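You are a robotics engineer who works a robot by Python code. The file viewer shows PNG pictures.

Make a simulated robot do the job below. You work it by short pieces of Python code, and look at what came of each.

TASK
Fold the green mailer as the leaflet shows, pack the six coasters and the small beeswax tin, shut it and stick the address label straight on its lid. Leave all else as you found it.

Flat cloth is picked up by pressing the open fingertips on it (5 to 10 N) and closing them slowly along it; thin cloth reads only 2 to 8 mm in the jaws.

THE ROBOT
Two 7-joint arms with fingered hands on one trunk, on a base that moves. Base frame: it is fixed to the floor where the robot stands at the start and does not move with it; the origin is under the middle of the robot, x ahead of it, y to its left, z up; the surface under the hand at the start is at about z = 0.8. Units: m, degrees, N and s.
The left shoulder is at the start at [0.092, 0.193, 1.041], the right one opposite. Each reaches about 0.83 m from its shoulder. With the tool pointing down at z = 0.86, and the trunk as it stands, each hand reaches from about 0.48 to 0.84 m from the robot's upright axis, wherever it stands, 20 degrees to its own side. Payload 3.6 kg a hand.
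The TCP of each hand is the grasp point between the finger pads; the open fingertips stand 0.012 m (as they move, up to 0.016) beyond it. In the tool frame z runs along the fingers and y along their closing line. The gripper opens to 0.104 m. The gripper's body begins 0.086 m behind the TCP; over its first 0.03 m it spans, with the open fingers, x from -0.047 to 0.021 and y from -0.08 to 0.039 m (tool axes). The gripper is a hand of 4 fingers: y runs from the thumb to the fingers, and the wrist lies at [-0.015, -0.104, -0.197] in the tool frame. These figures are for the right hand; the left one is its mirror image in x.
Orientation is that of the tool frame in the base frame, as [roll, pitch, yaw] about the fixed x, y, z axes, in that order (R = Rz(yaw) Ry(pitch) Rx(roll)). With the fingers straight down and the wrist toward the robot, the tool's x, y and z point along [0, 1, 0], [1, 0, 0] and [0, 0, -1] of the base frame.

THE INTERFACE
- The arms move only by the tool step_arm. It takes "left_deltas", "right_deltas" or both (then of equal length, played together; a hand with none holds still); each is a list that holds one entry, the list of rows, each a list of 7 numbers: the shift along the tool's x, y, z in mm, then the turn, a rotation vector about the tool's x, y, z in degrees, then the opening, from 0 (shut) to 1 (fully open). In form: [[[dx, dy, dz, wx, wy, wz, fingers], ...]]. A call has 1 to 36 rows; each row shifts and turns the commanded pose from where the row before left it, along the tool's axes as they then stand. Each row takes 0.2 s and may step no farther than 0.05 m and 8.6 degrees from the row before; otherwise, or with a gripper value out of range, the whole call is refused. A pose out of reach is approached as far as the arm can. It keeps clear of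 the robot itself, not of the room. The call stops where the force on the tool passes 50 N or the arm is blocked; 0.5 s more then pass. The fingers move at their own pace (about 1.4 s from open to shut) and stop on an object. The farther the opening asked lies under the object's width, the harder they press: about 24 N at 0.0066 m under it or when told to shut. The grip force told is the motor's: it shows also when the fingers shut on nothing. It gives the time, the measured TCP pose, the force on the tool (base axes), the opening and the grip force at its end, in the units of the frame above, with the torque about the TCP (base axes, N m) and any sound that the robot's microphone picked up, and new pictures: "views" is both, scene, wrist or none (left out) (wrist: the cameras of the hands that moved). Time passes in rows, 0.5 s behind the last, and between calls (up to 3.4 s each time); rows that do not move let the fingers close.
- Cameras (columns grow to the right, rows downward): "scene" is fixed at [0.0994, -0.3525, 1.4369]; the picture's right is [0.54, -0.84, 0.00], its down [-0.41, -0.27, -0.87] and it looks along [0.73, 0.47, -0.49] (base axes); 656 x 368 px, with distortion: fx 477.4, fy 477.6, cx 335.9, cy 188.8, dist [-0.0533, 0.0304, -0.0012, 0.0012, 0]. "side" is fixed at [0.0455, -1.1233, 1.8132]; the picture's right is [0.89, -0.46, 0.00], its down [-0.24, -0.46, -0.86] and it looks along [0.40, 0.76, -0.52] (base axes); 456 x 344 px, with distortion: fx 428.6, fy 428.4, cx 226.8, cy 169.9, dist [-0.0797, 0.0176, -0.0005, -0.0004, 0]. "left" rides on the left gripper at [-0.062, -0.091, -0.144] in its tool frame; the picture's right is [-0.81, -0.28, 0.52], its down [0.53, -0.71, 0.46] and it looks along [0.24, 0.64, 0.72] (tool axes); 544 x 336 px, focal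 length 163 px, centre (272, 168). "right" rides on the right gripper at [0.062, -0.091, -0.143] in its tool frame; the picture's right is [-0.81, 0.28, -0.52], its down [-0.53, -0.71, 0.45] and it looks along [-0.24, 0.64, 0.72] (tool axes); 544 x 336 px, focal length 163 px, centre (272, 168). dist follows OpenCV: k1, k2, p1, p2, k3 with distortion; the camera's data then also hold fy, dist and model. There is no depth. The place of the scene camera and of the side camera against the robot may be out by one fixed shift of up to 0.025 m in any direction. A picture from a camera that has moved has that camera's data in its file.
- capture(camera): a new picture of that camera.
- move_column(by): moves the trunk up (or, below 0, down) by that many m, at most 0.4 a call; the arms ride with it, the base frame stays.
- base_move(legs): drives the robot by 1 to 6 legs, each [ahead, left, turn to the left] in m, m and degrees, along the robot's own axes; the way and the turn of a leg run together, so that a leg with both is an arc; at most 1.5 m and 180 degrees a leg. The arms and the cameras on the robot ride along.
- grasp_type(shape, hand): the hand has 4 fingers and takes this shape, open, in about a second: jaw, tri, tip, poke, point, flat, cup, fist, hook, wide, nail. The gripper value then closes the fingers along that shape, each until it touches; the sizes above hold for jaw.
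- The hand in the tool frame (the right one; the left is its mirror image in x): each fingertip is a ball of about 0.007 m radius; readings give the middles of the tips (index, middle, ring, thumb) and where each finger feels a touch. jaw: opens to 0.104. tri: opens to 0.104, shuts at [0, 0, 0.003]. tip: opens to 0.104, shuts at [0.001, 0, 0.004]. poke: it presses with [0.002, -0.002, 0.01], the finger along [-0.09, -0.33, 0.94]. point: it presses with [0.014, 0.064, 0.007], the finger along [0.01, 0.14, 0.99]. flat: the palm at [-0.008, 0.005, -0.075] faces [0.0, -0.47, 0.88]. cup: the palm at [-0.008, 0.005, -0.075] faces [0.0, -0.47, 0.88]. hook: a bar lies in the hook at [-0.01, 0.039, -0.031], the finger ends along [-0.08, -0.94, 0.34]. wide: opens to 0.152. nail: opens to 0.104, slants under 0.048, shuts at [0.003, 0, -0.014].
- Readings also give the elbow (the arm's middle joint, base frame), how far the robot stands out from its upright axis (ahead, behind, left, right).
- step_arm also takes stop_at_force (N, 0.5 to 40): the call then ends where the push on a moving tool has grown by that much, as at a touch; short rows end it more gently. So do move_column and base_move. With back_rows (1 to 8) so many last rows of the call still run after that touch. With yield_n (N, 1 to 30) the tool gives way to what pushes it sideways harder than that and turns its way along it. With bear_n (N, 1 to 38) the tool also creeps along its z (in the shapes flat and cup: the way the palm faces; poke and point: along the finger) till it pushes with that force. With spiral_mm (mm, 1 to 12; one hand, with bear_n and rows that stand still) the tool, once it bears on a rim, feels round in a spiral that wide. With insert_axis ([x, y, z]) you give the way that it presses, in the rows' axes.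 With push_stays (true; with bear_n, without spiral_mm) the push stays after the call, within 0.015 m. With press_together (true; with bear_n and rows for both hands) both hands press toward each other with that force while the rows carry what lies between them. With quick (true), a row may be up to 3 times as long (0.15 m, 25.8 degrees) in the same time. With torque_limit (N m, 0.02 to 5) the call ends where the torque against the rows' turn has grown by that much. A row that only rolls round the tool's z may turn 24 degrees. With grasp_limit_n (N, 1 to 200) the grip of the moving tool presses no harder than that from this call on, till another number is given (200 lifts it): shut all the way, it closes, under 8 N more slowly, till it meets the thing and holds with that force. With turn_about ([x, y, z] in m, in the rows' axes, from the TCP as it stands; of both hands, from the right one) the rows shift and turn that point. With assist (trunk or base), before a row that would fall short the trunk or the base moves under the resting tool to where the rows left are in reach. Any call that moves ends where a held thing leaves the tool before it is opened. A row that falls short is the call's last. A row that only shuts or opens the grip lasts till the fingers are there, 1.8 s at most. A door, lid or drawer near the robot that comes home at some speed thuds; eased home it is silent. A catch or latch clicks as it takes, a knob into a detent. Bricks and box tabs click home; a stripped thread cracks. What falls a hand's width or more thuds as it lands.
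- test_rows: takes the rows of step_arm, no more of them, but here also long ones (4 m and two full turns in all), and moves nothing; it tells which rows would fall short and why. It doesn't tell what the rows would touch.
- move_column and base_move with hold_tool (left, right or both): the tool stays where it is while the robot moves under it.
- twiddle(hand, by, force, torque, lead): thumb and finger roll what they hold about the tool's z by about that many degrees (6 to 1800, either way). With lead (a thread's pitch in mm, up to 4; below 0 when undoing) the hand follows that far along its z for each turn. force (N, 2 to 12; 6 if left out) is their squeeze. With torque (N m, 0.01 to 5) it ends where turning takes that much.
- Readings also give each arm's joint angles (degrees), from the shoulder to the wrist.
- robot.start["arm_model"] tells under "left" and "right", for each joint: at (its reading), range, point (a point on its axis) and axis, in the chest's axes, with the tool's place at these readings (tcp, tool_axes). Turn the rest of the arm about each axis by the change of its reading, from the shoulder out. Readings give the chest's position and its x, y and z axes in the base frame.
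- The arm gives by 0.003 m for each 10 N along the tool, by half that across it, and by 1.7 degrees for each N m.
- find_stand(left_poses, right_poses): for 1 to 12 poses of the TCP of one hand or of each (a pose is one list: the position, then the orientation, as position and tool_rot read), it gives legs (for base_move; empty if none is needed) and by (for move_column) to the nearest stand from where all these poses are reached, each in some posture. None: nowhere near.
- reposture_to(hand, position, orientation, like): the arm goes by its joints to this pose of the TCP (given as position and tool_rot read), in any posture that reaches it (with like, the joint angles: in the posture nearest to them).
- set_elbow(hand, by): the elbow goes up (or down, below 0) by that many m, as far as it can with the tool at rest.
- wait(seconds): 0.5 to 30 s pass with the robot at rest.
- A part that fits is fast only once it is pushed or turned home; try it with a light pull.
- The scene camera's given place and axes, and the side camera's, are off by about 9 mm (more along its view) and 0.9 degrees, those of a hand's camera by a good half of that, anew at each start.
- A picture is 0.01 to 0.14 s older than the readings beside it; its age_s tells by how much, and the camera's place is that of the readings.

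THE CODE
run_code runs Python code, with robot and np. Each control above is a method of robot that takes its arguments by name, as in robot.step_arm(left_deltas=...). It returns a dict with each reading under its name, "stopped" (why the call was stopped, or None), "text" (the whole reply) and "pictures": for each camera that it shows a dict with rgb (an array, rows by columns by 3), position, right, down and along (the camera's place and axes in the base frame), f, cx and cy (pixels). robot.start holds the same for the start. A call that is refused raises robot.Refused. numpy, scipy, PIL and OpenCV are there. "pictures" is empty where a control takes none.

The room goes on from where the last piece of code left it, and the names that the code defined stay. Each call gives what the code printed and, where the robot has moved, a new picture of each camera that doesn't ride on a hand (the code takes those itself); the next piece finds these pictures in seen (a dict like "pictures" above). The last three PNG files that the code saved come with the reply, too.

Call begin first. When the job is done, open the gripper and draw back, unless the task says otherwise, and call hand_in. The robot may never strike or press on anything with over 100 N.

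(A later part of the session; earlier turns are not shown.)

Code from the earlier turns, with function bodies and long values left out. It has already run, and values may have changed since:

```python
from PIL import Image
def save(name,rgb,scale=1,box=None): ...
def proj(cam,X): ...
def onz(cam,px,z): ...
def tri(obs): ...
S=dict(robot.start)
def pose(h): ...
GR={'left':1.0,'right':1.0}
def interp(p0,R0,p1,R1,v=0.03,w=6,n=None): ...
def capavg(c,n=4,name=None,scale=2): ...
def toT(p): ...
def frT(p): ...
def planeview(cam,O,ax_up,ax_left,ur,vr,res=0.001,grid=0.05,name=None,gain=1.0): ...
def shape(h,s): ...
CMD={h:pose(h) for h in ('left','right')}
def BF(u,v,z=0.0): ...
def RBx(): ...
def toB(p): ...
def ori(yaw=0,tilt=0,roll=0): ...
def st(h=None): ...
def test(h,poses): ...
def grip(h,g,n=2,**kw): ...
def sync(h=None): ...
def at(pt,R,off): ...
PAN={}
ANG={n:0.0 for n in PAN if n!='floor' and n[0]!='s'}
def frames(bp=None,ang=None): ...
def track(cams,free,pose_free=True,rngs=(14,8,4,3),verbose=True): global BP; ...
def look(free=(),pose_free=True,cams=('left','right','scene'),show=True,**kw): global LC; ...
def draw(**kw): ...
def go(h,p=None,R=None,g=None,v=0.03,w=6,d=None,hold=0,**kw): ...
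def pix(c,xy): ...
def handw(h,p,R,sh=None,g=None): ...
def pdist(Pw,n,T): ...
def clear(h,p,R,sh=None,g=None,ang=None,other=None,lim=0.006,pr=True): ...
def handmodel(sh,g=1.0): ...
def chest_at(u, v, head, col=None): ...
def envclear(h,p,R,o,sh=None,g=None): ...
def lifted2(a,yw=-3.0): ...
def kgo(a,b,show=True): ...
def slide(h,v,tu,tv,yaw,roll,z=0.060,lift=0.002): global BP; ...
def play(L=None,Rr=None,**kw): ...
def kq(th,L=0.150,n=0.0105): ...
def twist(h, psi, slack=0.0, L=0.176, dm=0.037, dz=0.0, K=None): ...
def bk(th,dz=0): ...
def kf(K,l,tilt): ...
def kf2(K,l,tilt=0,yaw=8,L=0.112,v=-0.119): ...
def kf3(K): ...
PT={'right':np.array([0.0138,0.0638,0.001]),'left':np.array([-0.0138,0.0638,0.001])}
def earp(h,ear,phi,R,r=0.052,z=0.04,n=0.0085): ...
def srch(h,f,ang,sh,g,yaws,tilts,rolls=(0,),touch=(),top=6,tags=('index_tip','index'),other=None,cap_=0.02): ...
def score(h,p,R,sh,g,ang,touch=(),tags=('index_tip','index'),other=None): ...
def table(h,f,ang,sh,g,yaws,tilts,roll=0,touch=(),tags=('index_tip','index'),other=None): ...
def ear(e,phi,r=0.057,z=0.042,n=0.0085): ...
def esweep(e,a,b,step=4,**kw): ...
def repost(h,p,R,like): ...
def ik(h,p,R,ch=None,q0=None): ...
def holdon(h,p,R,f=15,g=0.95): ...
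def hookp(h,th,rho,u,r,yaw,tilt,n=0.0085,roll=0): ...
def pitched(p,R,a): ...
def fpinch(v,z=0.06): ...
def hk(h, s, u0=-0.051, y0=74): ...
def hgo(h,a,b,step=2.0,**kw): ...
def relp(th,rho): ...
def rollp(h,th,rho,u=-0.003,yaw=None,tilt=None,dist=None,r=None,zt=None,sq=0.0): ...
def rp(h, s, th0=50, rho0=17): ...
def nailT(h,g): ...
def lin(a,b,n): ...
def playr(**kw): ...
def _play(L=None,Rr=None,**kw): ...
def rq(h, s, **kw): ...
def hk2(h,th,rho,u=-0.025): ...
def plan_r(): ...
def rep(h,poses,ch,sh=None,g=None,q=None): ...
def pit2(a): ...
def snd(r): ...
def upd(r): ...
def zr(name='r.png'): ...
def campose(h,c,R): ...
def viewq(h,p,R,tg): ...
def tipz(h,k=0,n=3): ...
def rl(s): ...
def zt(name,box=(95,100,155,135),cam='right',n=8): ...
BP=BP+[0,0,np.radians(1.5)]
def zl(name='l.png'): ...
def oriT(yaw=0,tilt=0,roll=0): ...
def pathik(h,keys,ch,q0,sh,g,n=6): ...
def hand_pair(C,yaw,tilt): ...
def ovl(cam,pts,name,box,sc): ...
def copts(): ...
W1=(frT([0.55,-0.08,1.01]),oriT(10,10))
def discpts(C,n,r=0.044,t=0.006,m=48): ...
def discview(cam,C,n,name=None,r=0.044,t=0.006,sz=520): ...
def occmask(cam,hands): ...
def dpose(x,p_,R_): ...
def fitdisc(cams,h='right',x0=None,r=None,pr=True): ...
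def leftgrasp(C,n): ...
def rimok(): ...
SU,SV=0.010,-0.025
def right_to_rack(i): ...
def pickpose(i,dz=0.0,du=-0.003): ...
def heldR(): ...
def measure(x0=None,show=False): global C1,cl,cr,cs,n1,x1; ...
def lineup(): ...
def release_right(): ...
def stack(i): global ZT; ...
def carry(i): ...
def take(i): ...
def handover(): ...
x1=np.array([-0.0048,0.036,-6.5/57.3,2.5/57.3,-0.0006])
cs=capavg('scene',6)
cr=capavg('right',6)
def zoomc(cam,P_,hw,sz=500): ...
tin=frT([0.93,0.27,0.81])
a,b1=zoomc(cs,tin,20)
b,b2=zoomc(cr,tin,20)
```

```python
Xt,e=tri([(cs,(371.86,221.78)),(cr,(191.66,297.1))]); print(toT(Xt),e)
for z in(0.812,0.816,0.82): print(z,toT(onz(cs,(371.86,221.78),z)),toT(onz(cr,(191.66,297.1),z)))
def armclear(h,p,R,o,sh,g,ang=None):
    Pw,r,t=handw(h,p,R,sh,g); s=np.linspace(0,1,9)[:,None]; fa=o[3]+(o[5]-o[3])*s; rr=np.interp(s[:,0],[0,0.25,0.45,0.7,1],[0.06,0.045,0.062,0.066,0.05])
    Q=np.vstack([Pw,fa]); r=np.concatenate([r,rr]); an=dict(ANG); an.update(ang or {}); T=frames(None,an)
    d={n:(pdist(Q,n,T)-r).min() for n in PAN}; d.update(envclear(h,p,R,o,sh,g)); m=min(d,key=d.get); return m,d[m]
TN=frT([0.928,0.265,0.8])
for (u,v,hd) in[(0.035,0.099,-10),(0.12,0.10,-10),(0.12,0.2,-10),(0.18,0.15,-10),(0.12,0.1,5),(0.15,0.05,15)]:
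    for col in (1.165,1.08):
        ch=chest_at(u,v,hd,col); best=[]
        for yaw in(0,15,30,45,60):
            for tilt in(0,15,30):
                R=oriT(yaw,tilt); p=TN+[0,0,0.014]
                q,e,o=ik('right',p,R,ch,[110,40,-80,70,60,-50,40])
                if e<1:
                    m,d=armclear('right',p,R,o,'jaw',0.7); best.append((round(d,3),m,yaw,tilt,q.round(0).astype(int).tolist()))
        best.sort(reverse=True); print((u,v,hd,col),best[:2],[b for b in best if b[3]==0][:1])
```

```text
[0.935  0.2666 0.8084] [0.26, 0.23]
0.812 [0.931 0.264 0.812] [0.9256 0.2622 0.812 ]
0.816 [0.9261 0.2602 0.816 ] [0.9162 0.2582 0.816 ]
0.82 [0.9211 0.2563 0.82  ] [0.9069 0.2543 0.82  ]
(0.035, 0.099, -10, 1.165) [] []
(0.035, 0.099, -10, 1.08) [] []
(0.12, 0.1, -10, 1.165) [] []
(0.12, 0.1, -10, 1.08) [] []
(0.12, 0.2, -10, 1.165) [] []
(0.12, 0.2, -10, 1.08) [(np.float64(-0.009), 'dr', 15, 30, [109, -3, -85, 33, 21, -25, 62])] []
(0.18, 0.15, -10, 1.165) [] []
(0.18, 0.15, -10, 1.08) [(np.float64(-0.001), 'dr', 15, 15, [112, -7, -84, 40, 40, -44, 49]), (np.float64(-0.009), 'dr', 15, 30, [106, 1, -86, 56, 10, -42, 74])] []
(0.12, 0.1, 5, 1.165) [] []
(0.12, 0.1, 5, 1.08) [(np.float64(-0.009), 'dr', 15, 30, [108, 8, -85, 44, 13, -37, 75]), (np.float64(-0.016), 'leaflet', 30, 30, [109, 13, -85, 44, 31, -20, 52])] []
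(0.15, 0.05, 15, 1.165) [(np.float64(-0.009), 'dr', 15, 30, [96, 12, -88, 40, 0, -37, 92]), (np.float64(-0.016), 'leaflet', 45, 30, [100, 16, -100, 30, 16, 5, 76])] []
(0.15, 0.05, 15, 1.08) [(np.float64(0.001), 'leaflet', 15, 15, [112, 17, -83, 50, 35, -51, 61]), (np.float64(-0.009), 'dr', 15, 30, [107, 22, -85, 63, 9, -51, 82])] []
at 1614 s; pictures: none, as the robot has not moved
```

```python
print(PAN['dl'], '\n', PAN['tuck'], '\n', ANG)
TN=frT([0.931,0.264,0.8]); BP0=np.array(BP).copy()
def withbox(u,v,yawT=None):
    p=frT([u,v,0]); BP[0],BP[1]=p[0],p[1]; BP[2]=BP0[2] if yawT is None else np.radians(-10+yawT)
def tinsearch(h,stand,col,yaws,tilts,rolls,q0):
    ch=chest_at(*stand,col); best=[]
    for yaw in yaws:
        for tilt in tilts:
            for ro in rolls:
                R=oriT(yaw,tilt,ro); p=TN+[0,0,0.014]
                q,e,o=ik(h,p,R,ch,q0)
                if e<1:
                    Pw,r,t=handw(h,p,R,'tri',0.7)
                    m,d=armclear(h,p,R,o,'tri',0.7); best.append((round(float(d),3),m,yaw,tilt,ro,q.round(0).astype(int).tolist()))
    best.sort(reverse=True); return best
for stand in[(0.12,0.15,-10),(0.12,0.05,10),(0.14,0.0,15)]:
    print('right',stand,tinsearch('right',stand,1.08,(0,10,20,30,45,60),(0,10),(-30,-15,0,15,30),[110,40,-80,70,60,-50,40])[:3])
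for bv in(0.05,0.12):
    withbox(0.57,bv,0)
    for stand in[(0.10,0.2,-10),(0.12,0.25,-20),(0.14,0.3,-25)]:
        print('left',bv,stand,tinsearch('left',stand,1.08,(0,-15,-30,-45,-60),(0,10),(-30,-15,0,15,30),[110,40,-80,70,60,-50,-10])[:3])
BP[:]=BP0
```

```text
{'par': 'lid', 'hp': array([0.    , 0.1093, 0.    ]), 'ax': array([1., 0., 0.]), 'poly': array([[0.16  , 0.1093, 0.    ],
       [0.165 , 0.128 , 0.    ],
       [0.178 , 0.148 , 0.    ],
       [0.197 , 0.165 , 0.    ],
       [0.221 , 0.1804, 0.    ],
       [0.275 , 0.1804, 0.    ],
       [0.299 , 0.1093, 0.    ]])} 
 {'par': 'lid', 'hp': array([0.3064, 0.    , 0.    ]), 'ax': array([ 0., -1.,  0.]), 'poly': array([[ 0.3064, -0.104 ,  0.    ],
       [ 0.362 , -0.104 ,  0.    ],
       [ 0.375 , -0.099 ,  0.    ],
       [ 0.3806, -0.086 ,  0.    ],
       [ 0.3806,  0.086 ,  0.    ],
       [ 0.375 ,  0.099 ,  0.    ],
       [ 0.362 ,  0.104 ,  0.    ],
       [ 0.3064,  0.104 ,  0.    ]])} 
 {'F': 85, 'K': 84.73768772183182, 'lid': -0.09747587824075518, 'tuck': 0.0, 'eFl': 90, 'eKl': 90, 'dl': -0.17370432277131545, 'ol': 90, 'il': 180, 'eFr': 90, 'eKr': 90, 'dr': -11.988749606371128, 'or': 90, 'ir': 180}
right (0.12, 0.15, -10) []
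right (0.12, 0.05, 10) []
right (0.14, 0.0, 15) [(-0.014, 'leaflet', 0, 10, 30, [111, 12, -83, 37, 48, -33, 75])]
left 0.05 (0.1, 0.2, -10) []
left 0.05 (0.12, 0.25, -20) [(0.074, 'leaflet', -15, 10, -15, [113, 21, -82, 37, 88, -35, 10]), (0.066, 'leaflet', 0, 10, -30, [110, 27, -84, 47, 80, -27, 38]), (0.062, 'leaflet', 0, 10, -15, [112, 23, -83, 48, 58, -39, 50])]
left 0.05 (0.14, 0.3, -25) [(0.077, 'leaflet', -30, 10, -15, [113, 26, -83, 40, 104, -38, -10]), (0.075, 'leaflet', -15, 10, -30, [109, 31, -81, 47, 102, -30, 9]), (0.074, 'leaflet', -15, 10, -15, [112, 31, -83, 55, 70, -36, 34])]
left 0.12 (0.1, 0.2, -10) []
left 0.12 (0.12, 0.25, -20) [(0.06, 'dl', 0, 10, -30, [110, 27, -84, 47, 80, -27, 38]), (0.045, 'dl', -15, 10, -15, [113, 21, -82, 37, 88, -35, 10]), (0.032, 'dl', -30, 10, 0, [114, 18, -81, 34, 85, -38, -7])]
left 0.12 (0.14, 0.3, -25) [(0.077, 'leaflet', -30, 10, -15, [113, 26, -83, 40, 104, -38, -10]), (0.075, 'leaflet', -15, 10, -30, [109, 31, -81, 47, 102, -30, 9]), (0.073, 'leaflet', -15, 0, -30, [114, 23, -83, 29, 112, -43, 3])]
at 1614 s; pictures: none, as the robot has not moved
```

```python
GR['right']=0.25
W2=(frT([0.56,0.02,1.07]),oriT(25,45)); RP=(frT([0.54,-0.20,1.02]),oriT(0,10))
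ks=[CMD['right'],W2,W1,RP]; pa=sum([interp(*a,*b,0.03,6) for a,b in zip(ks[:-1],ks[1:])],[]); print(test('right',pa)); play(Rr=pa)
shape('left','jaw'); grip('left',0.7,2,grasp_limit_n=200)
hp=(BF(-0.006,0.055,0.0135),ori(-14,0))
for z in(0.0135,0.06,0.12,0.18): clear('left',BF(-0.006,0.055,z),hp[1],'jaw',0.7,lim=0.015)
Pw,r,t=handw('left',*hp,'jaw',0.7); Pb=toB(Pw); m=Pb[:,2]-r<0.045; print('stack gap',(np.hypot(Pb[m,0]-SU,Pb[m,1]-SV)-r[m]).min()-0.047)
withbox(0.57,0.14,0); hp2=(BF(-0.006,0.055,0.0135),ori(-14,0)); BP[:]=BP0
Q,E,C,o=pathik('left',[CMD['left'],(BF(-0.02,0.055,0.16),hp[1]),hp,hp2],None,S['left_joint angles'],'jaw',0.7); print(Q[::2].round(0),E,C)
c1=capavg('left',2,'l.png')
```

```text
every row is in reach
    middle/floor:-1 thumb/floor:0 middle_tip/floor:0 index/floor:0 index_tip/floor:1 middle/table:1 thumb_tip/floor:2 middle_tip/table:2 index/table:2 ring/floor:3 thumb/table:3 index_tip/table:3 ring_tip/floor:4 thumb_tip/table:4 ring/table:5 ring_tip/table:6
    
    
    
stack gap 0.013315137901955577
[[118.  64. -73. 104.  98. -69.  -7.]
 [115.  72. -75. 109.  88. -64.   7.]
 [111.  77. -78. 110.  77. -60.  22.]
 [106.  78. -84. 109.  66. -52.  33.]
 [ 98.  73. -91. 100.  56. -38.  39.]
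 [ 98.  66. -91. 108.  45. -46.  52.]
 [ 98.  56. -91. 111.  39. -54.  60.]
 [ 98.  44. -91. 111.  36. -62.  66.]] 0.0012106728144925382 0.20749570002905215
at 1620 s; pictures: scene, side, l.png
```

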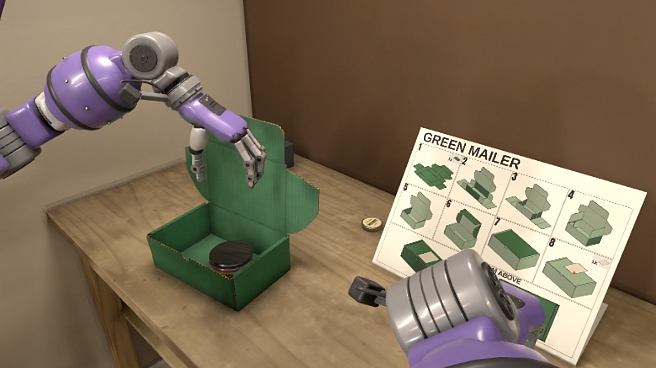

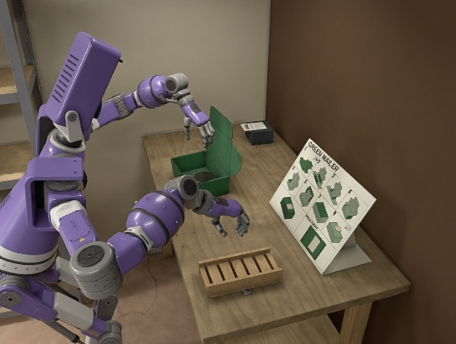

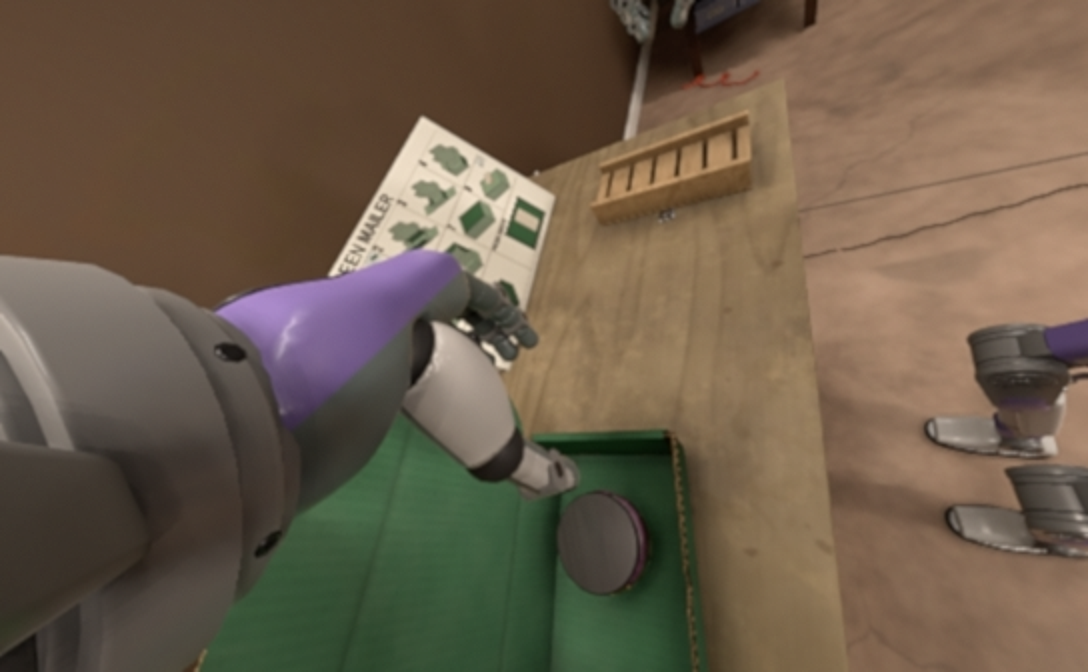

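```python
go('left',BF(-0.02,0.057,0.16),hp[1],v=0.025,w=6)
go('left',BF(-0.006,0.057,0.10),v=0.02)
holdon('left',BF(-0.006,0.057,0.0135),hp[1],f=7,g=0.7)
z0=toB(CMD['left'][0])[2]
withbox(0.57,0.14,0)
tgt=(BF(-0.006,0.057,z0),ori(-14,0))
pa=interp(*CMD['left'],*tgt,n=34)
r=play(L=pa,bear_n=7); sync('left'); st('left')
go('left',d=[0,0,0.02],v=0.007); go('left',BF(-0.02,0.057,0.14),v=0.02); go('left',BF(-0.06,0.07,0.22),ori(-40,0),v=0.025)
look(['K','lid','dl','dr'],True); print(BP,toT([BP[0],BP[1],0]),np.degrees(BP[2]))
```

```text
L B [-0.0042  0.0566  0.0145] err mm [ 1.8 -0.4  4. ] deg 0.5 F_B [-1.6 -0.2  7. ] w 0.0716 gf 0.0 touch [None, [0.0082, 0.0432, 0.0119], None, [-0.0038, -0.0485, 0.0104]]
  L B [-0.0059  0.0582  0.0142] err mm [0.8 1.  3.2] deg 0.7 F_B [0.9 2.4 6.9] w 0.0741 gf 0.0 touch [[-0.0109, 0.0391, 0.0055], [0.0093, 0.0433, 0.012], None, [-0.0026, -0.0498, 0.0106]]
BP [0.6012 0.0561] yaw -9.10 sd [0.4 1.3 0.4] {'K': '92.7~2.2', 'lid': '-11.6~3.3', 'dl': '-24.4~2.3', 'dr': '7.9~2.2'} n [77, 3, 87] med 0.46
[ 0.6012  0.0561 -0.1588] [0.5823 0.1597 0.    ] -9.09648536999668
at 1641 s; pictures: scene, side, l.png, r.png, s.png
```

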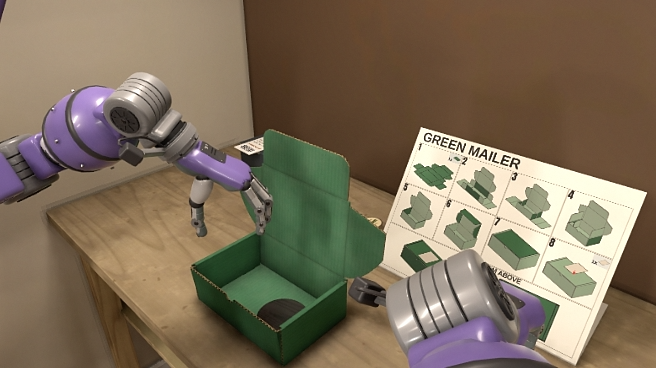

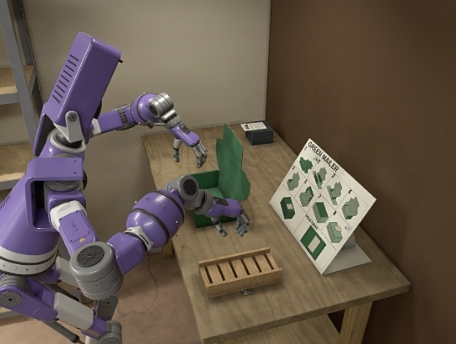

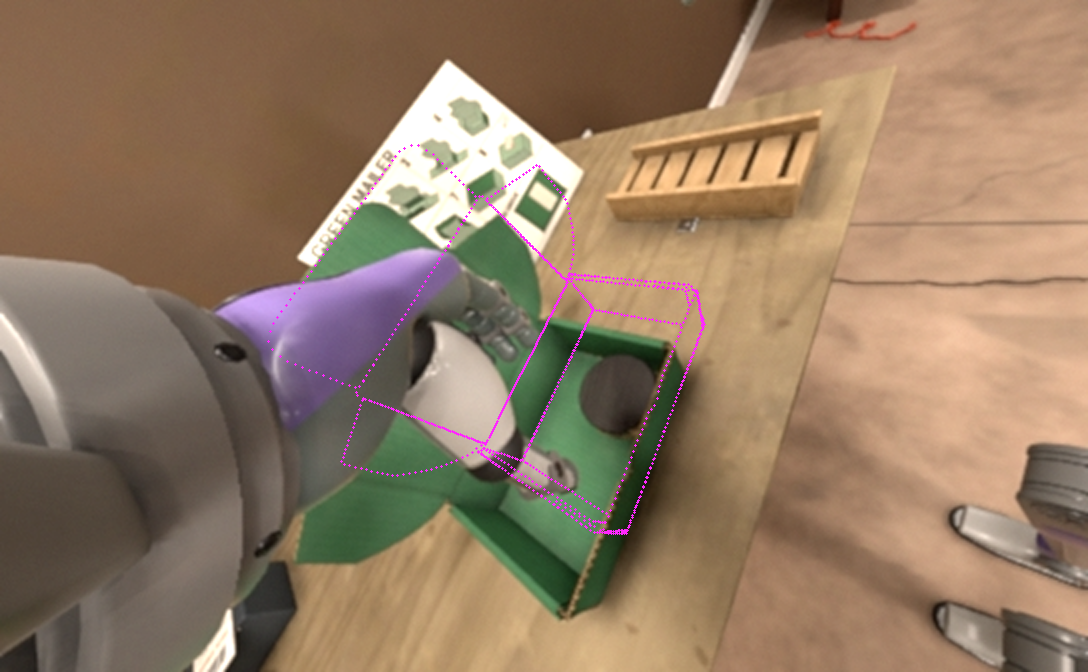

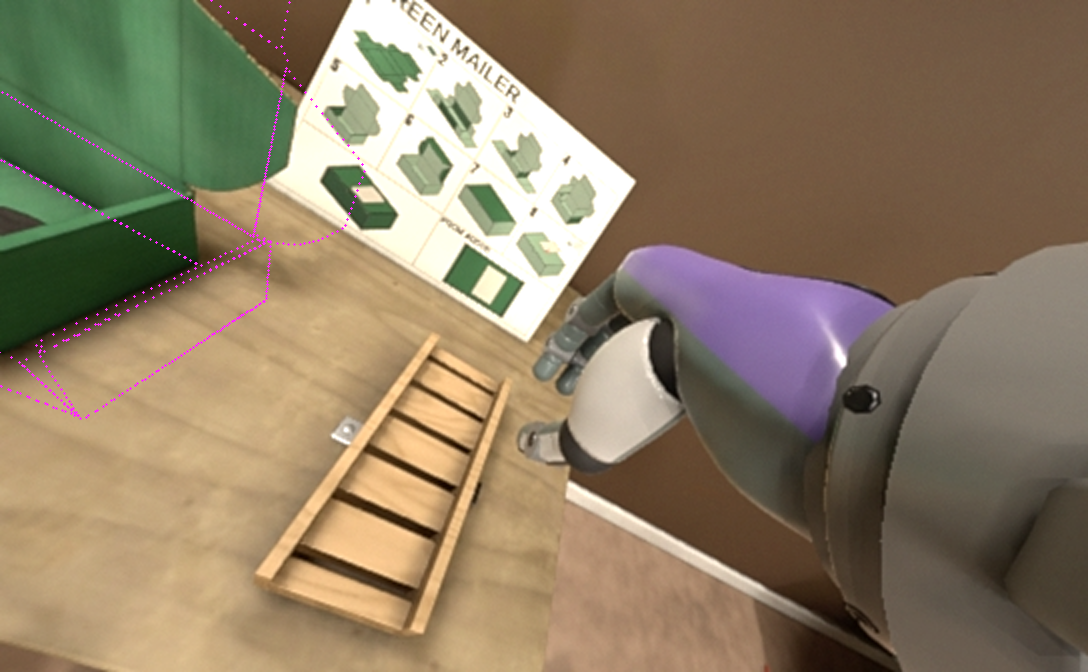

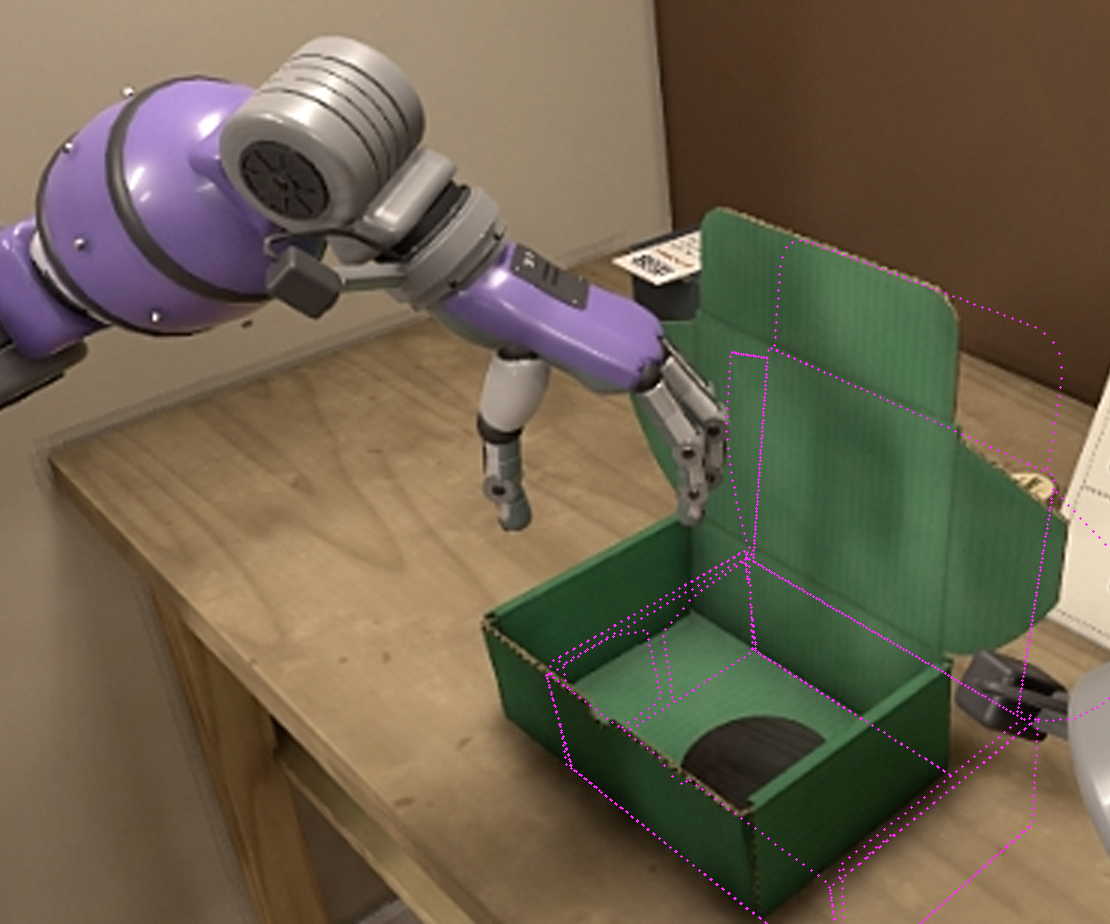

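```python
print({k:(v['par'],v['poly'].round(4).tolist()) for k,v in PAN.items() if k in('F','K','floor','lid')})
ANG.update(K=85,lid=0,dl=0,dr=-12)
withbox(0.575,0.225,0)
a=onz(LC['scene'],pix('scene',(762,910)),0.8); b=onz(LC['scene'],pix('scene',(505,715)),0.8); c=onz(LC['scene'],pix('scene',(950,775)),0.8)
print(toT(a),toT(b),toT(c)); m=(b+c)/2; print(toT(m),np.degrees(np.arctan2(*(b-a)[[1,0]]))-90)
BP[0],BP[1]=m[0],m[1]; BP[2]=np.arctan2(*(b-a)[[1,0]])-np.pi/2
track(list(LC.values()),[],True); track(list(LC.values()),['lid','dl','dr'],True); draw(); print(toT([BP[0],BP[1],0]))
```

```text
{'floor': (None, [[-0.0764, -0.1202, 0.0], [0.0764, -0.1202, 0.0], [0.0764, 0.1202, 0.0], [-0.0764, 0.1202, 0.0]]), 'F': ('floor', [[-0.0764, -0.117, 0.0], [-0.1573, -0.117, 0.0], [-0.1573, -0.0105, 0.0], [-0.15, -0.0075, 0.0], [-0.147, 0.0, 0.0], [-0.15, 0.0075, 0.0], [-0.1573, 0.0105, 0.0], [-0.1573, 0.117, 0.0], [-0.0764, 0.117, 0.0]]), 'K': ('floor', [[0.0764, -0.117, 0.0], [0.1573, -0.117, 0.0], [0.1573, 0.117, 0.0], [0.0764, 0.117, 0.0]]), 'lid': ('K', [[0.1573, -0.1093, 0.0], [0.3064, -0.1093, 0.0], [0.3064, 0.1093, 0.0], [0.1573, 0.1093, 0.0]])}
[0.5122 0.1094 0.8   ] [0.5035 0.3482 0.8   ] [0.6604 0.1034 0.8   ]
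[0.582  0.2258 0.8   ] -7.92408359106571
BP [0.6118 0.1217] yaw -9.42 sd [0.2 0.2 0.1] {} n [286, 95, 355] med 0.66
BP [0.6119 0.1218] yaw -8.89 sd [0.2 0.2 0.1] {'lid': '-0.3~0.2', 'dl': '-4.2~0.8', 'dr': '-7.2~0.7'} n [283, 97, 357] med 0.55
[0.5814 0.2262 0.    ]
at 1641 s; pictures: l.png, r.png, s.png
```

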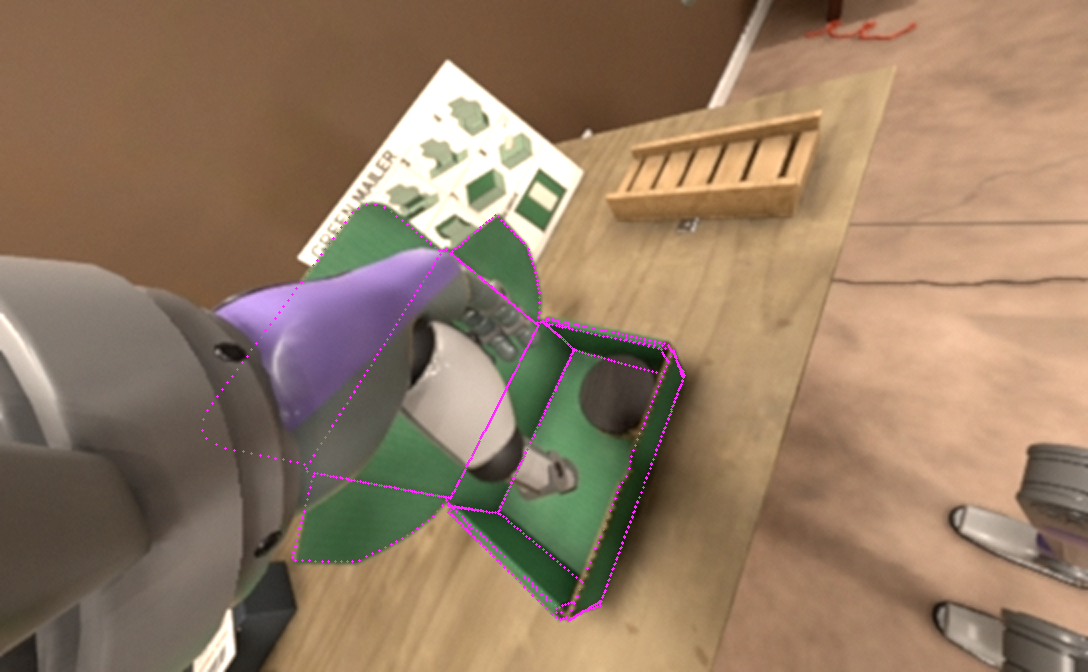

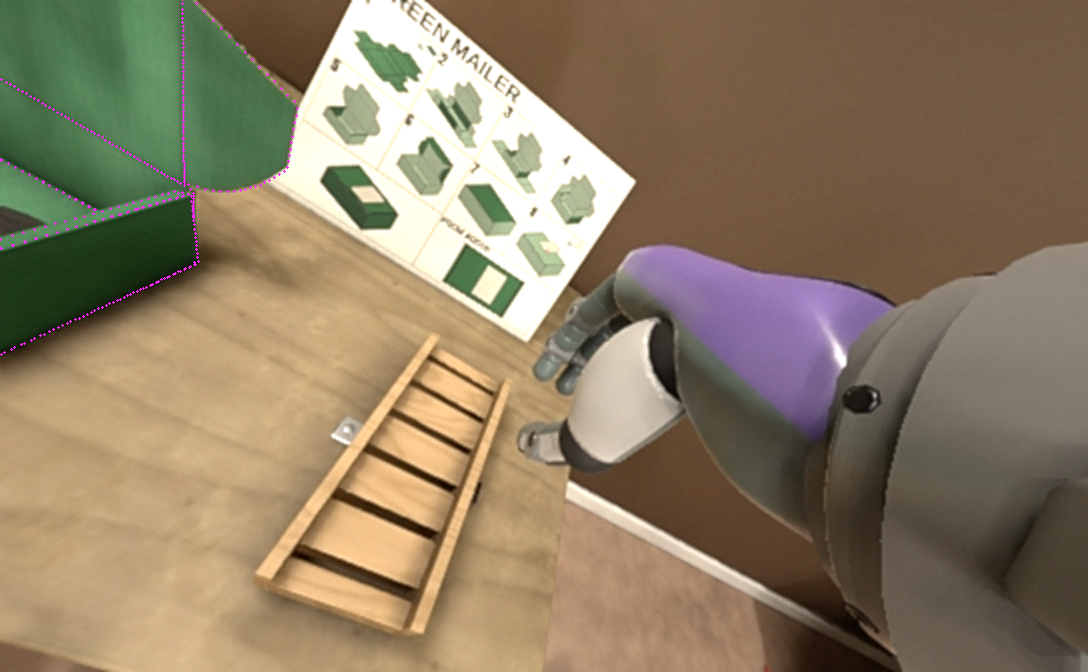

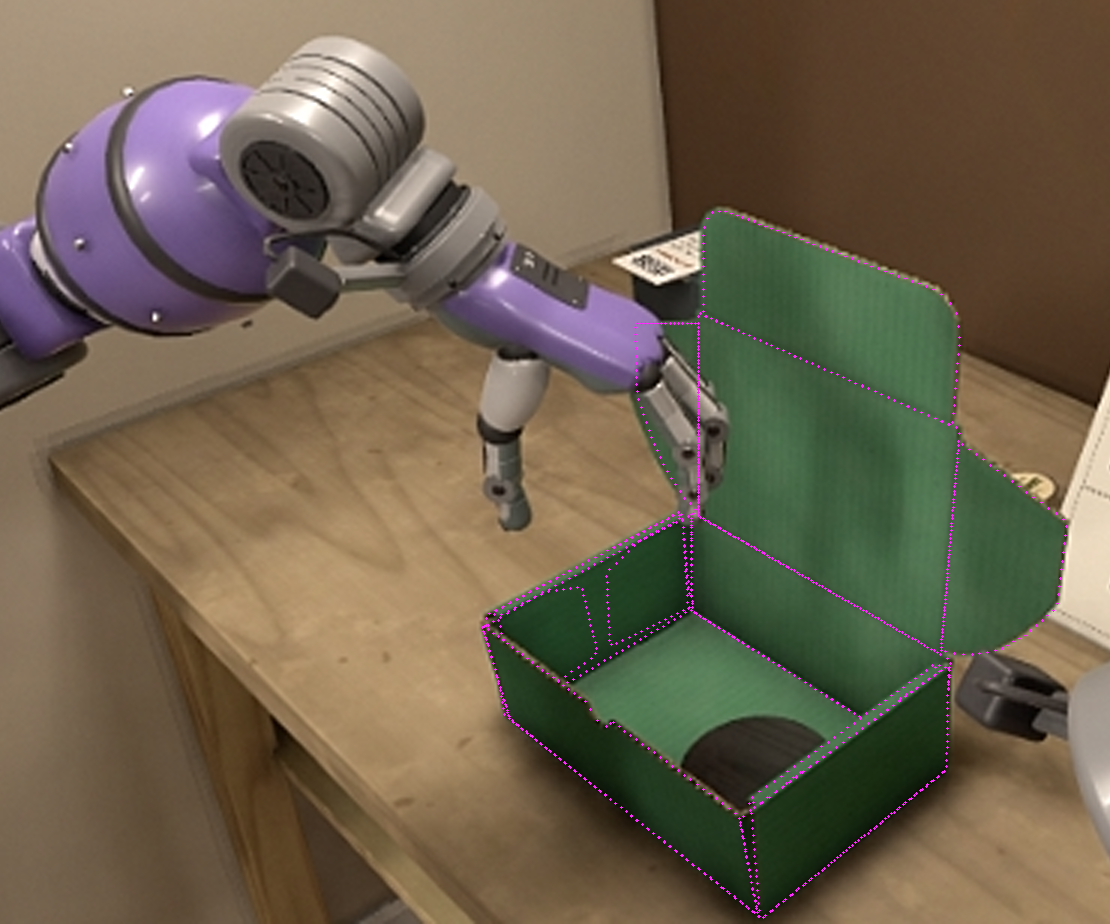

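```python
go('left',BF(-0.02,-0.03,0.17),ori(-70,0),v=0.025,hold=2); look(None,show=False); cA_=capavg('left',4)
planeview(cA_,BF(0,0,0.039),RBx()[:,0],RBx()[:,1],(-0.10,0.10),(-0.14,0.14),res=0.0003,grid=0.02,name='d.png',gain=1.5)
save('l.png',cA_['rgb'],2)
```

```text
at 1642 s; pictures: scene, side, d.png, l.png
```

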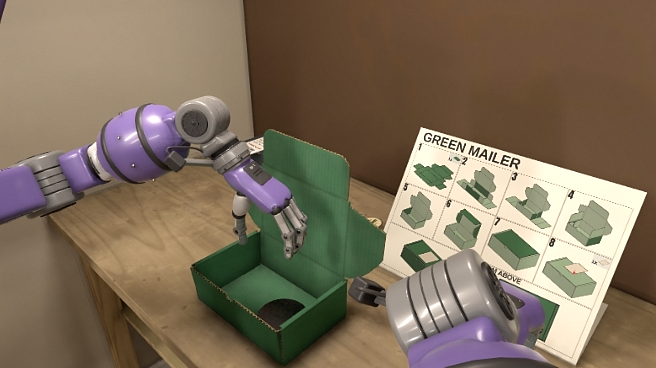

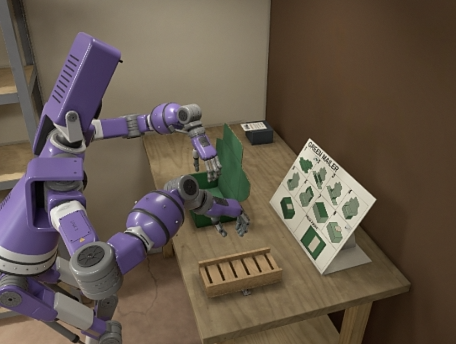

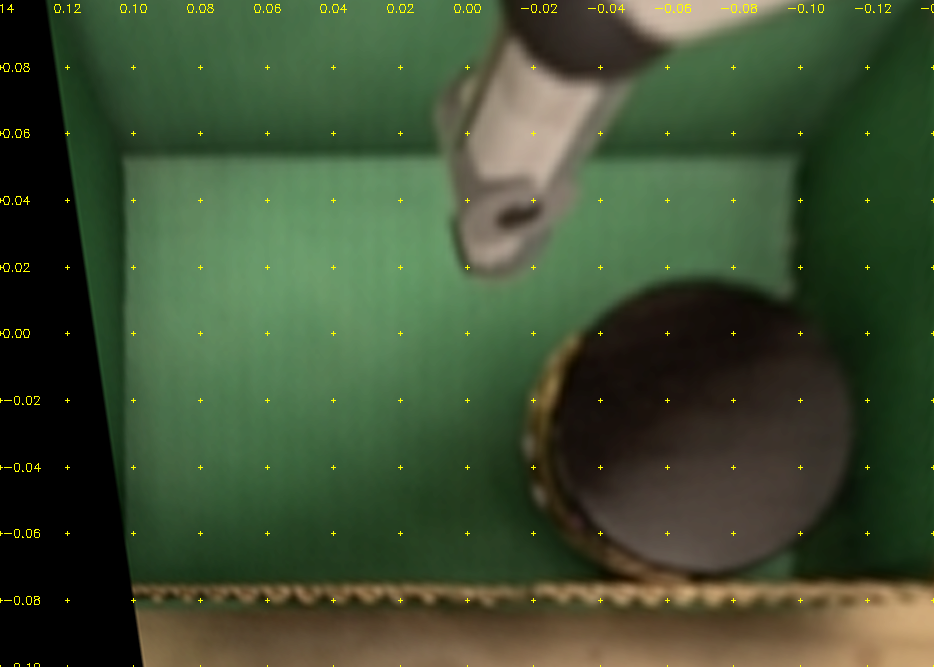

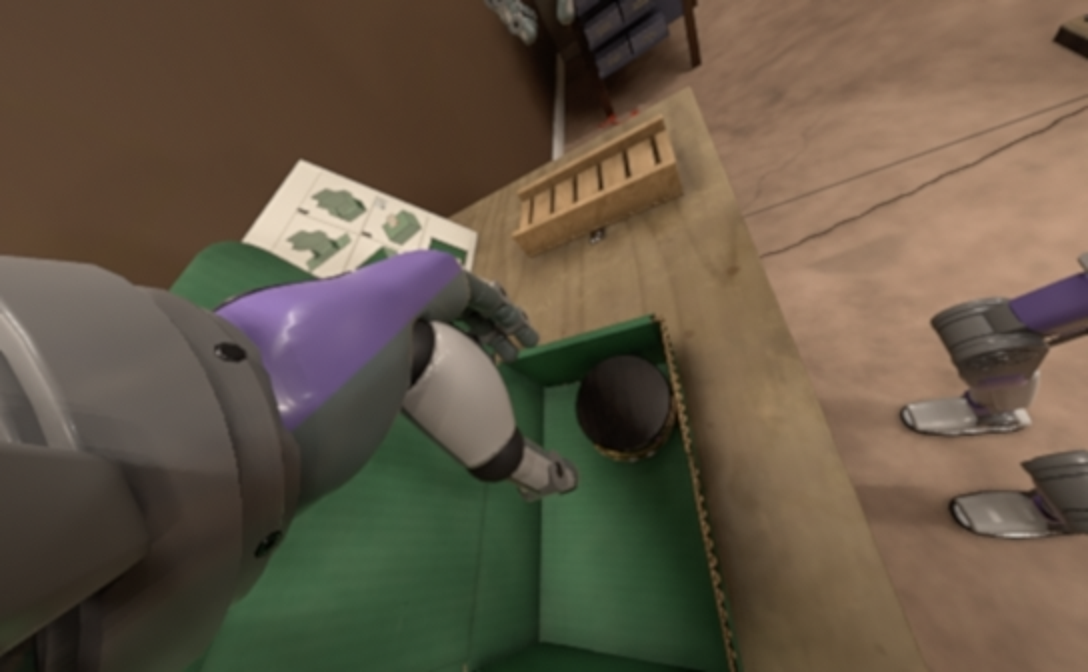

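```python
STK=np.array([-0.028,-0.070]); 
def stackgap(h,p,R,sh,g,c=None,skip=()):
    c=STK if c is None else c
    Pw,r,t=handw(h,p,R,sh,g); Pb=toB(Pw); dr_=np.hypot(Pb[:,0]-c[0],Pb[:,1]-c[1])-0.045; dz=Pb[:,2]-0.039
    d=np.where((dr_>0)&(dz>0),np.hypot(dr_,dz),np.maximum(dr_,dz))-r
    return {k:round(float(d[t==k].min()*1000)) for k in set(t) if d[t==k].min()<0.008}
CN=BF(-0.0675,-0.105,0.011)
for g in(0.87,0.93):
    A,t=handmodel('tri',g); th=A[t=='thumb_tip'][0,:3]; print(g,th,A[t=='thumb'].round(3).tolist())
    for yaw in(35,45):
        for tilt in(-10,0,8):
            R=ori(yaw,tilt); p=at(CN,R,th); print(yaw,tilt,stackgap('right',p,R,'tri',g),end=''); clear('right',p,R,'tri',g,lim=0.004)
print('point')
for h in('left','right'):
    out=[]
    for yaw in range(-120,121,15):
        for tilt in(-16,-8,0,8):
            for ro in(-8,0,8):
                R=ori(yaw,tilt,ro); p=at(CN,R,PT[h]); Pw,r,t=handw(h,p,R,'point',1.0); T=frames(None,ANG)
                m=~np.isin(t,['index_tip']); d=min((pdist(Pw,n,T)-r)[m].min() for n in('F','ir','sr','lid','dr','K'))
                sg=stackgap(h,p,R,'point',1.0); s2=min([v for k,v in sg.items() if k!='index_tip']+[8])
                out.append((round(min(d*1000,s2),1),round(d*1000,1),s2,yaw,tilt,ro))
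    out.sort(reverse=True); print(h,[tuple(float(x) for x in o) for o in out[:8]])
```

```text
0.87 [ 0.     -0.0523  0.002 ] [[0.0, -0.043, -0.048, 0.008], [0.0, -0.044, -0.043, 0.008], [0.0, -0.045, -0.038, 0.008], [0.0, -0.046, -0.033, 0.008], [0.0, -0.047, -0.028, 0.008], [0.0, -0.049, -0.023, 0.008], [0.0, -0.05, -0.018, 0.008], [0.0, -0.051, -0.013, 0.008], [0.0, -0.051, -0.013, 0.008], [0.0, -0.052, -0.006, 0.008], [0.0, -0.052, 0.002, 0.008]]
35 -10 {np.str_('thenar'): 8, np.str_('thumb'): -9, np.str_('thumb_tip'): 1, np.str_('middle'): 0, np.str_('index_tip'): -2, np.str_('curl'): -15, np.str_('middle_tip'): 1, np.str_('index'): -3}    middle/table:-17 middle_tip/table:-16 index/table:-16 index_tip/table:-15 middle/floor:-8 index/floor:-8 thumb/ir:-1 thumb/floor:0 thumb/F:0 thumb_tip/ir:0 thumb_tip/floor:1 index_tip/floor:1 thumb_tip/F:1 middle_tip/floor:2 thumb/eFr:2 thumb_tip/eFr:3 thumb/table:3
35 0 {np.str_('thumb'): -5, np.str_('thumb_tip'): 1, np.str_('middle'): 2, np.str_('index_tip'): 0, np.str_('curl'): -3, np.str_('middle_tip'): 3, np.str_('index'): -1}    middle/floor:-2 middle_tip/floor:-1 index/floor:-1 thumb/ir:-1 thumb/floor:0 index_tip/floor:0 thumb/F:0 thumb_tip/ir:0 thumb_tip/floor:1 thumb_tip/F:1 thenar/ir:1 middle/table:1 thumb/eFr:2 middle_tip/table:2 index/table:2 thumb_tip/eFr:3 curl/ir:3 thumb/table:3 index_tip/table:3 thenar/eFr:4
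35 8 {np.str_('thumb'): -1, np.str_('thumb_tip'): 1, np.str_('middle'): 1, np.str_('index_tip'): -1, np.str_('curl'): 4, np.str_('middle_tip'): 2, np.str_('index'): -2}    thenar/ir:-3 curl/ir:-2 thumb/ir:-1 curl_tip/ir:-1 thumb/floor:0 thumb/F:0 thenar/eFr:0 thenar/sr:0 thumb_tip/ir:0 thumb_tip/floor:1 thumb_tip/F:1 thenar/F:2 thumb/eFr:2 curl/eFr:2 thumb_tip/eFr:3 curl_tip/eFr:3 thenar/or:3 thumb/table:3
45 -10 {np.str_('thenar'): 8, np.str_('thumb'): -9, np.str_('thumb_tip'): 1, np.str_('middle'): -2, np.str_('index_tip'): -1, np.str_('curl'): -16, np.str_('middle_tip'): -1, np.str_('index'): -2}    middle/table:-17 middle_tip/table:-16 index/table:-16 index_tip/table:-15 middle/floor:-8 index/floor:-8 thumb/ir:-1 thumb/floor:0 thumb/F:0 thumb_tip/ir:0 thumb_tip/floor:1 index_tip/floor:1 thumb_tip/F:1 middle_tip/floor:2 thumb/eFr:2 thumb_tip/eFr:3 thumb/table:3
45 0 {np.str_('thumb'): -5, np.str_('thumb_tip'): 1, np.str_('middle'): 0, np.str_('index_tip'): 1, np.str_('curl'): -3, np.str_('middle_tip'): 1, np.str_('index'): 0}    middle/floor:-2 middle_tip/floor:-1 index/floor:-1 thumb/ir:-1 thumb/floor:0 index_tip/floor:0 thumb/F:0 thumb_tip/ir:0 thumb_tip/floor:1 thumb_tip/F:1 middle/table:1 thumb/eFr:2 thenar/ir:2 middle_tip/table:2 index/table:2 thumb_tip/eFr:3 thumb/table:3 index_tip/table:3
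45 8 {np.str_('thumb'): -1, np.str_('thumb_tip'): 1, np.str_('middle'): -1, np.str_('index_tip'): 0, np.str_('curl'): 4, np.str_('middle_tip'): 0, np.str_('index'): -1}    thenar/ir:-3 thumb/ir:-1 thumb/floor:0 thumb/F:0 thenar/eFr:0 thumb_tip/ir:0 thumb_tip/floor:1 thumb_tip/F:1 thenar/sr:1 thenar/F:2 thumb/eFr:2 thumb_tip/eFr:3 thenar/or:3 thumb/table:3
0.93 [ 0.     -0.0554  0.002 ] [[0.0, -0.043, -0.048, 0.008], [0.0, -0.044, -0.043, 0.008], [0.0, -0.046, -0.038, 0.008], [0.0, -0.047, -0.033, 0.008], [0.0, -0.048, -0.028, 0.008], [0.0, -0.05, -0.023, 0.008], [0.0, -0.051, -0.018, 0.008], [0.0, -0.052, -0.013, 0.008], [0.0, -0.052, -0.013, 0.008], [0.0, -0.053, -0.008, 0.008], [0.0, -0.054, -0.003, 0.008], [0.0, -0.055, 0.002, 0.008]]
35 -10 {np.str_('thenar'): 7, np.str_('thumb'): -11, np.str_('thumb_tip'): 1, np.str_('middle'): 6, np.str_('index_tip'): 5, np.str_('curl'): -14, np.str_('middle_tip'): 7, np.str_('index'): 4}    middle/table:-18 middle_tip/table:-17 index/table:-17 index_tip/table:-16 middle/floor:-8 index/floor:-8 thumb/ir:-1 thumb/floor:0 thumb/F:0 thumb_tip/ir:0 thumb_tip/floor:1 thumb_tip/F:1 index_tip/floor:2 thumb/eFr:2 middle_tip/floor:3 thumb_tip/eFr:3 thumb/table:3
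35 0 {np.str_('thumb'): -6, np.str_('thumb_tip'): 1, np.str_('middle'): 8, np.str_('index_tip'): 6, np.str_('curl'): -3, np.str_('index'): 5}    middle/floor:-2 middle_tip/floor:-1 index/floor:-1 thumb/ir:-1 thumb/floor:0 index_tip/floor:0 thumb/F:0 thumb_tip/ir:0 thumb_tip/floor:1 thumb_tip/F:1 middle/table:1 thumb/eFr:2 middle_tip/table:2 index/table:2 thumb_tip/eFr:3 thenar/ir:3 thumb/table:3 index_tip/table:3
35 8 {np.str_('thumb'): -3, np.str_('thumb_tip'): 1, np.str_('middle'): 7, np.str_('index_tip'): 5, np.str_('curl'): 5, np.str_('index'): 4}    thenar/ir:-2 thumb/ir:-1 thumb/floor:0 thumb/F:0 thumb_tip/ir:0 curl/ir:0 thumb_tip/floor:1 thumb_tip/F:1 curl_tip/ir:1 thumb/eFr:2 thenar/eFr:2 thenar/sr:2 thumb_tip/eFr:3 curl/eFr:3 thumb/table:3
45 -10 {np.str_('thenar'): 7, np.str_('thumb'): -11, np.str_('thumb_tip'): 1, np.str_('middle'): 4, np.str_('index_tip'): 5, np.str_('curl'): -16, np.str_('middle_tip'): 5, np.str_('index'): 4}    middle/table:-18 middle_tip/table:-17 index/table:-17 index_tip/table:-16 middle/floor:-8 index/floor:-8 thumb/ir:-1 thumb/floor:0 thumb/F:0 thumb_tip/ir:0 thumb_tip/floor:1 thumb_tip/F:1 index_tip/floor:2 thumb/eFr:2 middle_tip/floor:3 thumb_tip/eFr:3 thumb/table:3
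45 0 {np.str_('thumb'): -7, np.str_('thumb_tip'): 1, np.str_('middle'): 6, np.str_('index_tip'): 7, np.str_('curl'): -3, np.str_('middle_tip'): 7, np.str_('index'): 6}    middle/floor:-2 middle_tip/floor:-1 index/floor:-1 thumb/ir:-1 thumb/floor:0 index_tip/floor:0 thumb/F:0 thumb_tip/ir:0 thumb_tip/floor:1 thumb_tip/F:1 middle/table:1 thumb/eFr:2 middle_tip/table:2 index/table:2 thumb_tip/eFr:3 thumb/table:3 index_tip/table:3
45 8 {np.str_('thumb'): -3, np.str_('thumb_tip'): 1, np.str_('middle'): 5, np.str_('index_tip'): 6, np.str_('curl'): 5, np.str_('middle_tip'): 6, np.str_('index'): 5}    thumb/ir:-1 thenar/ir:-1 thumb/floor:0 thumb/F:0 thumb_tip/ir:0 thumb_tip/floor:1 thumb_tip/F:1 thumb/eFr:2 thenar/eFr:2 thumb_tip/eFr:3 thenar/sr:3 thumb/table:3
point
left [(-1.3, -1.3, -1.0, -105.0, -16.0, 8.0), (-2.0, -1.3, -2.0, 45.0, -16.0, 0.0), (-2.0, -1.9, -2.0, -90.0, -16.0, -8.0), (-2.0, -2.0, -1.0, -90.0, -16.0, 0.0), (-2.5, -2.5, -1.0, -105.0, -16.0, 0.0), (-2.9, -2.9, -2.0, 60.0, -16.0, 0.0), (-3.1, -3.1, -2.0, 30.0, -16.0, 0.0), (-3.3, -3.3, -1.0, -120.0, -16.0, 8.0)]
right [(-2.0, -2.0, -1.0, -90.0, -16.0, 0.0), (-3.3, -3.3, -1.0, -15.0, -16.0, 0.0), (-4.0, -4.0, -1.0, 45.0, -16.0, -8.0), (-4.0, -4.0, -2.0, 30.0, -16.0, -8.0), (-4.0, -4.0, -3.0, 0.0, -16.0, -8.0), (-4.4, -4.4, -1.0, -30.0, -16.0, 0.0), (-5.0, -5.0, -2.0, 15.0, -16.0, -8.0), (-5.1, -5.1, -1.0, 0.0, -16.0, 0.0)]
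at 1642 s; pictures: none, as the robot has not moved
```

```python
go('left',BF(-0.05,0.20,0.22),ori(-40,0),v=0.03)
shape('right','tri'); grip('right',0.95,2,grasp_limit_n=200)
print((np.array(S['right_fingertips'])*1000).round(1))
th=np.array(S['right_fingertips'])[3]
Rc=ori(42,6); pc=at(CN,Rc,th)
ks=[CMD['right'],(pc+[0,0,0.16]+RBx()@[-0.01,-0.05,0],Rc),(pc+[0,0,0.09],Rc),(pc+[0,0,0.05],Rc)]
for a,b in zip(ks[:-1],ks[1:]):
    for k in interp(*a,*b,n=3): clear('right',*k,'tri',0.95,lim=0.012)
pa=sum([interp(*a,*b,0.025,6) for a,b in zip(ks[:-1],ks[1:3])],[]); t=test('right',pa+[ks[-1],(pc,Rc)]); print(t)
if 'every' in t:
    play(Rr=pa+[pa[-1]]); st('right'); look([],True,show=False)
    planeview(LC['right'],BF(0,0,0.039),RBx()[:,0],RBx()[:,1],(-0.10,0.10),(-0.14,0.14),res=0.0003,grid=0.02,name='d.png',gain=1.5); draw()
```

```text
[[  7.9  56.2   3.6]
 [ -9.   57.6   3.2]
 [-24.4  -6.8 -55.3]
 [ -0.6 -57.4   1.1]]
    
    
    
    
    
    thumb/sr:9 thumb/ir:10 thumb_tip/sr:11 thumb_tip/ir:11
    thumb/ir:1 thumb/sr:2 thumb_tip/ir:2 thumb_tip/sr:3 thumb/eFr:5 thumb/F:7 thumb_tip/eFr:7 thumb/or:7 thumb_tip/or:8 thumb_tip/F:9
    thumb/ir:0 thumb/sr:2 thumb_tip/ir:2 thumb/eFr:3 thumb_tip/eFr:5 thumb/F:6 thumb/or:6 thumb_tip/sr:6 thumb_tip/F:7 thumb_tip/or:8
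    thumb/ir:0 thumb_tip/ir:2 thumb/eFr:3 thumb/F:4 thumb/sr:4 thumb_tip/eFr:5 thumb_tip/F:6 thumb/or:6 thumb_tip/or:8
every row is in reach
  R B [-0.0242 -0.0681  0.1065] err mm [ 1.3 -1.7 -1.6] deg 0.1 F_B [-0.2 -0.   1. ] w 0.0958 gf 0.0 touch None
BP [0.6115 0.1215] yaw -8.57 sd [0.2 0.2 0.1] {} n [287, 227, 246] med 0.63
at 1650 s; pictures: scene, side, l.png, r.png, s.png
```

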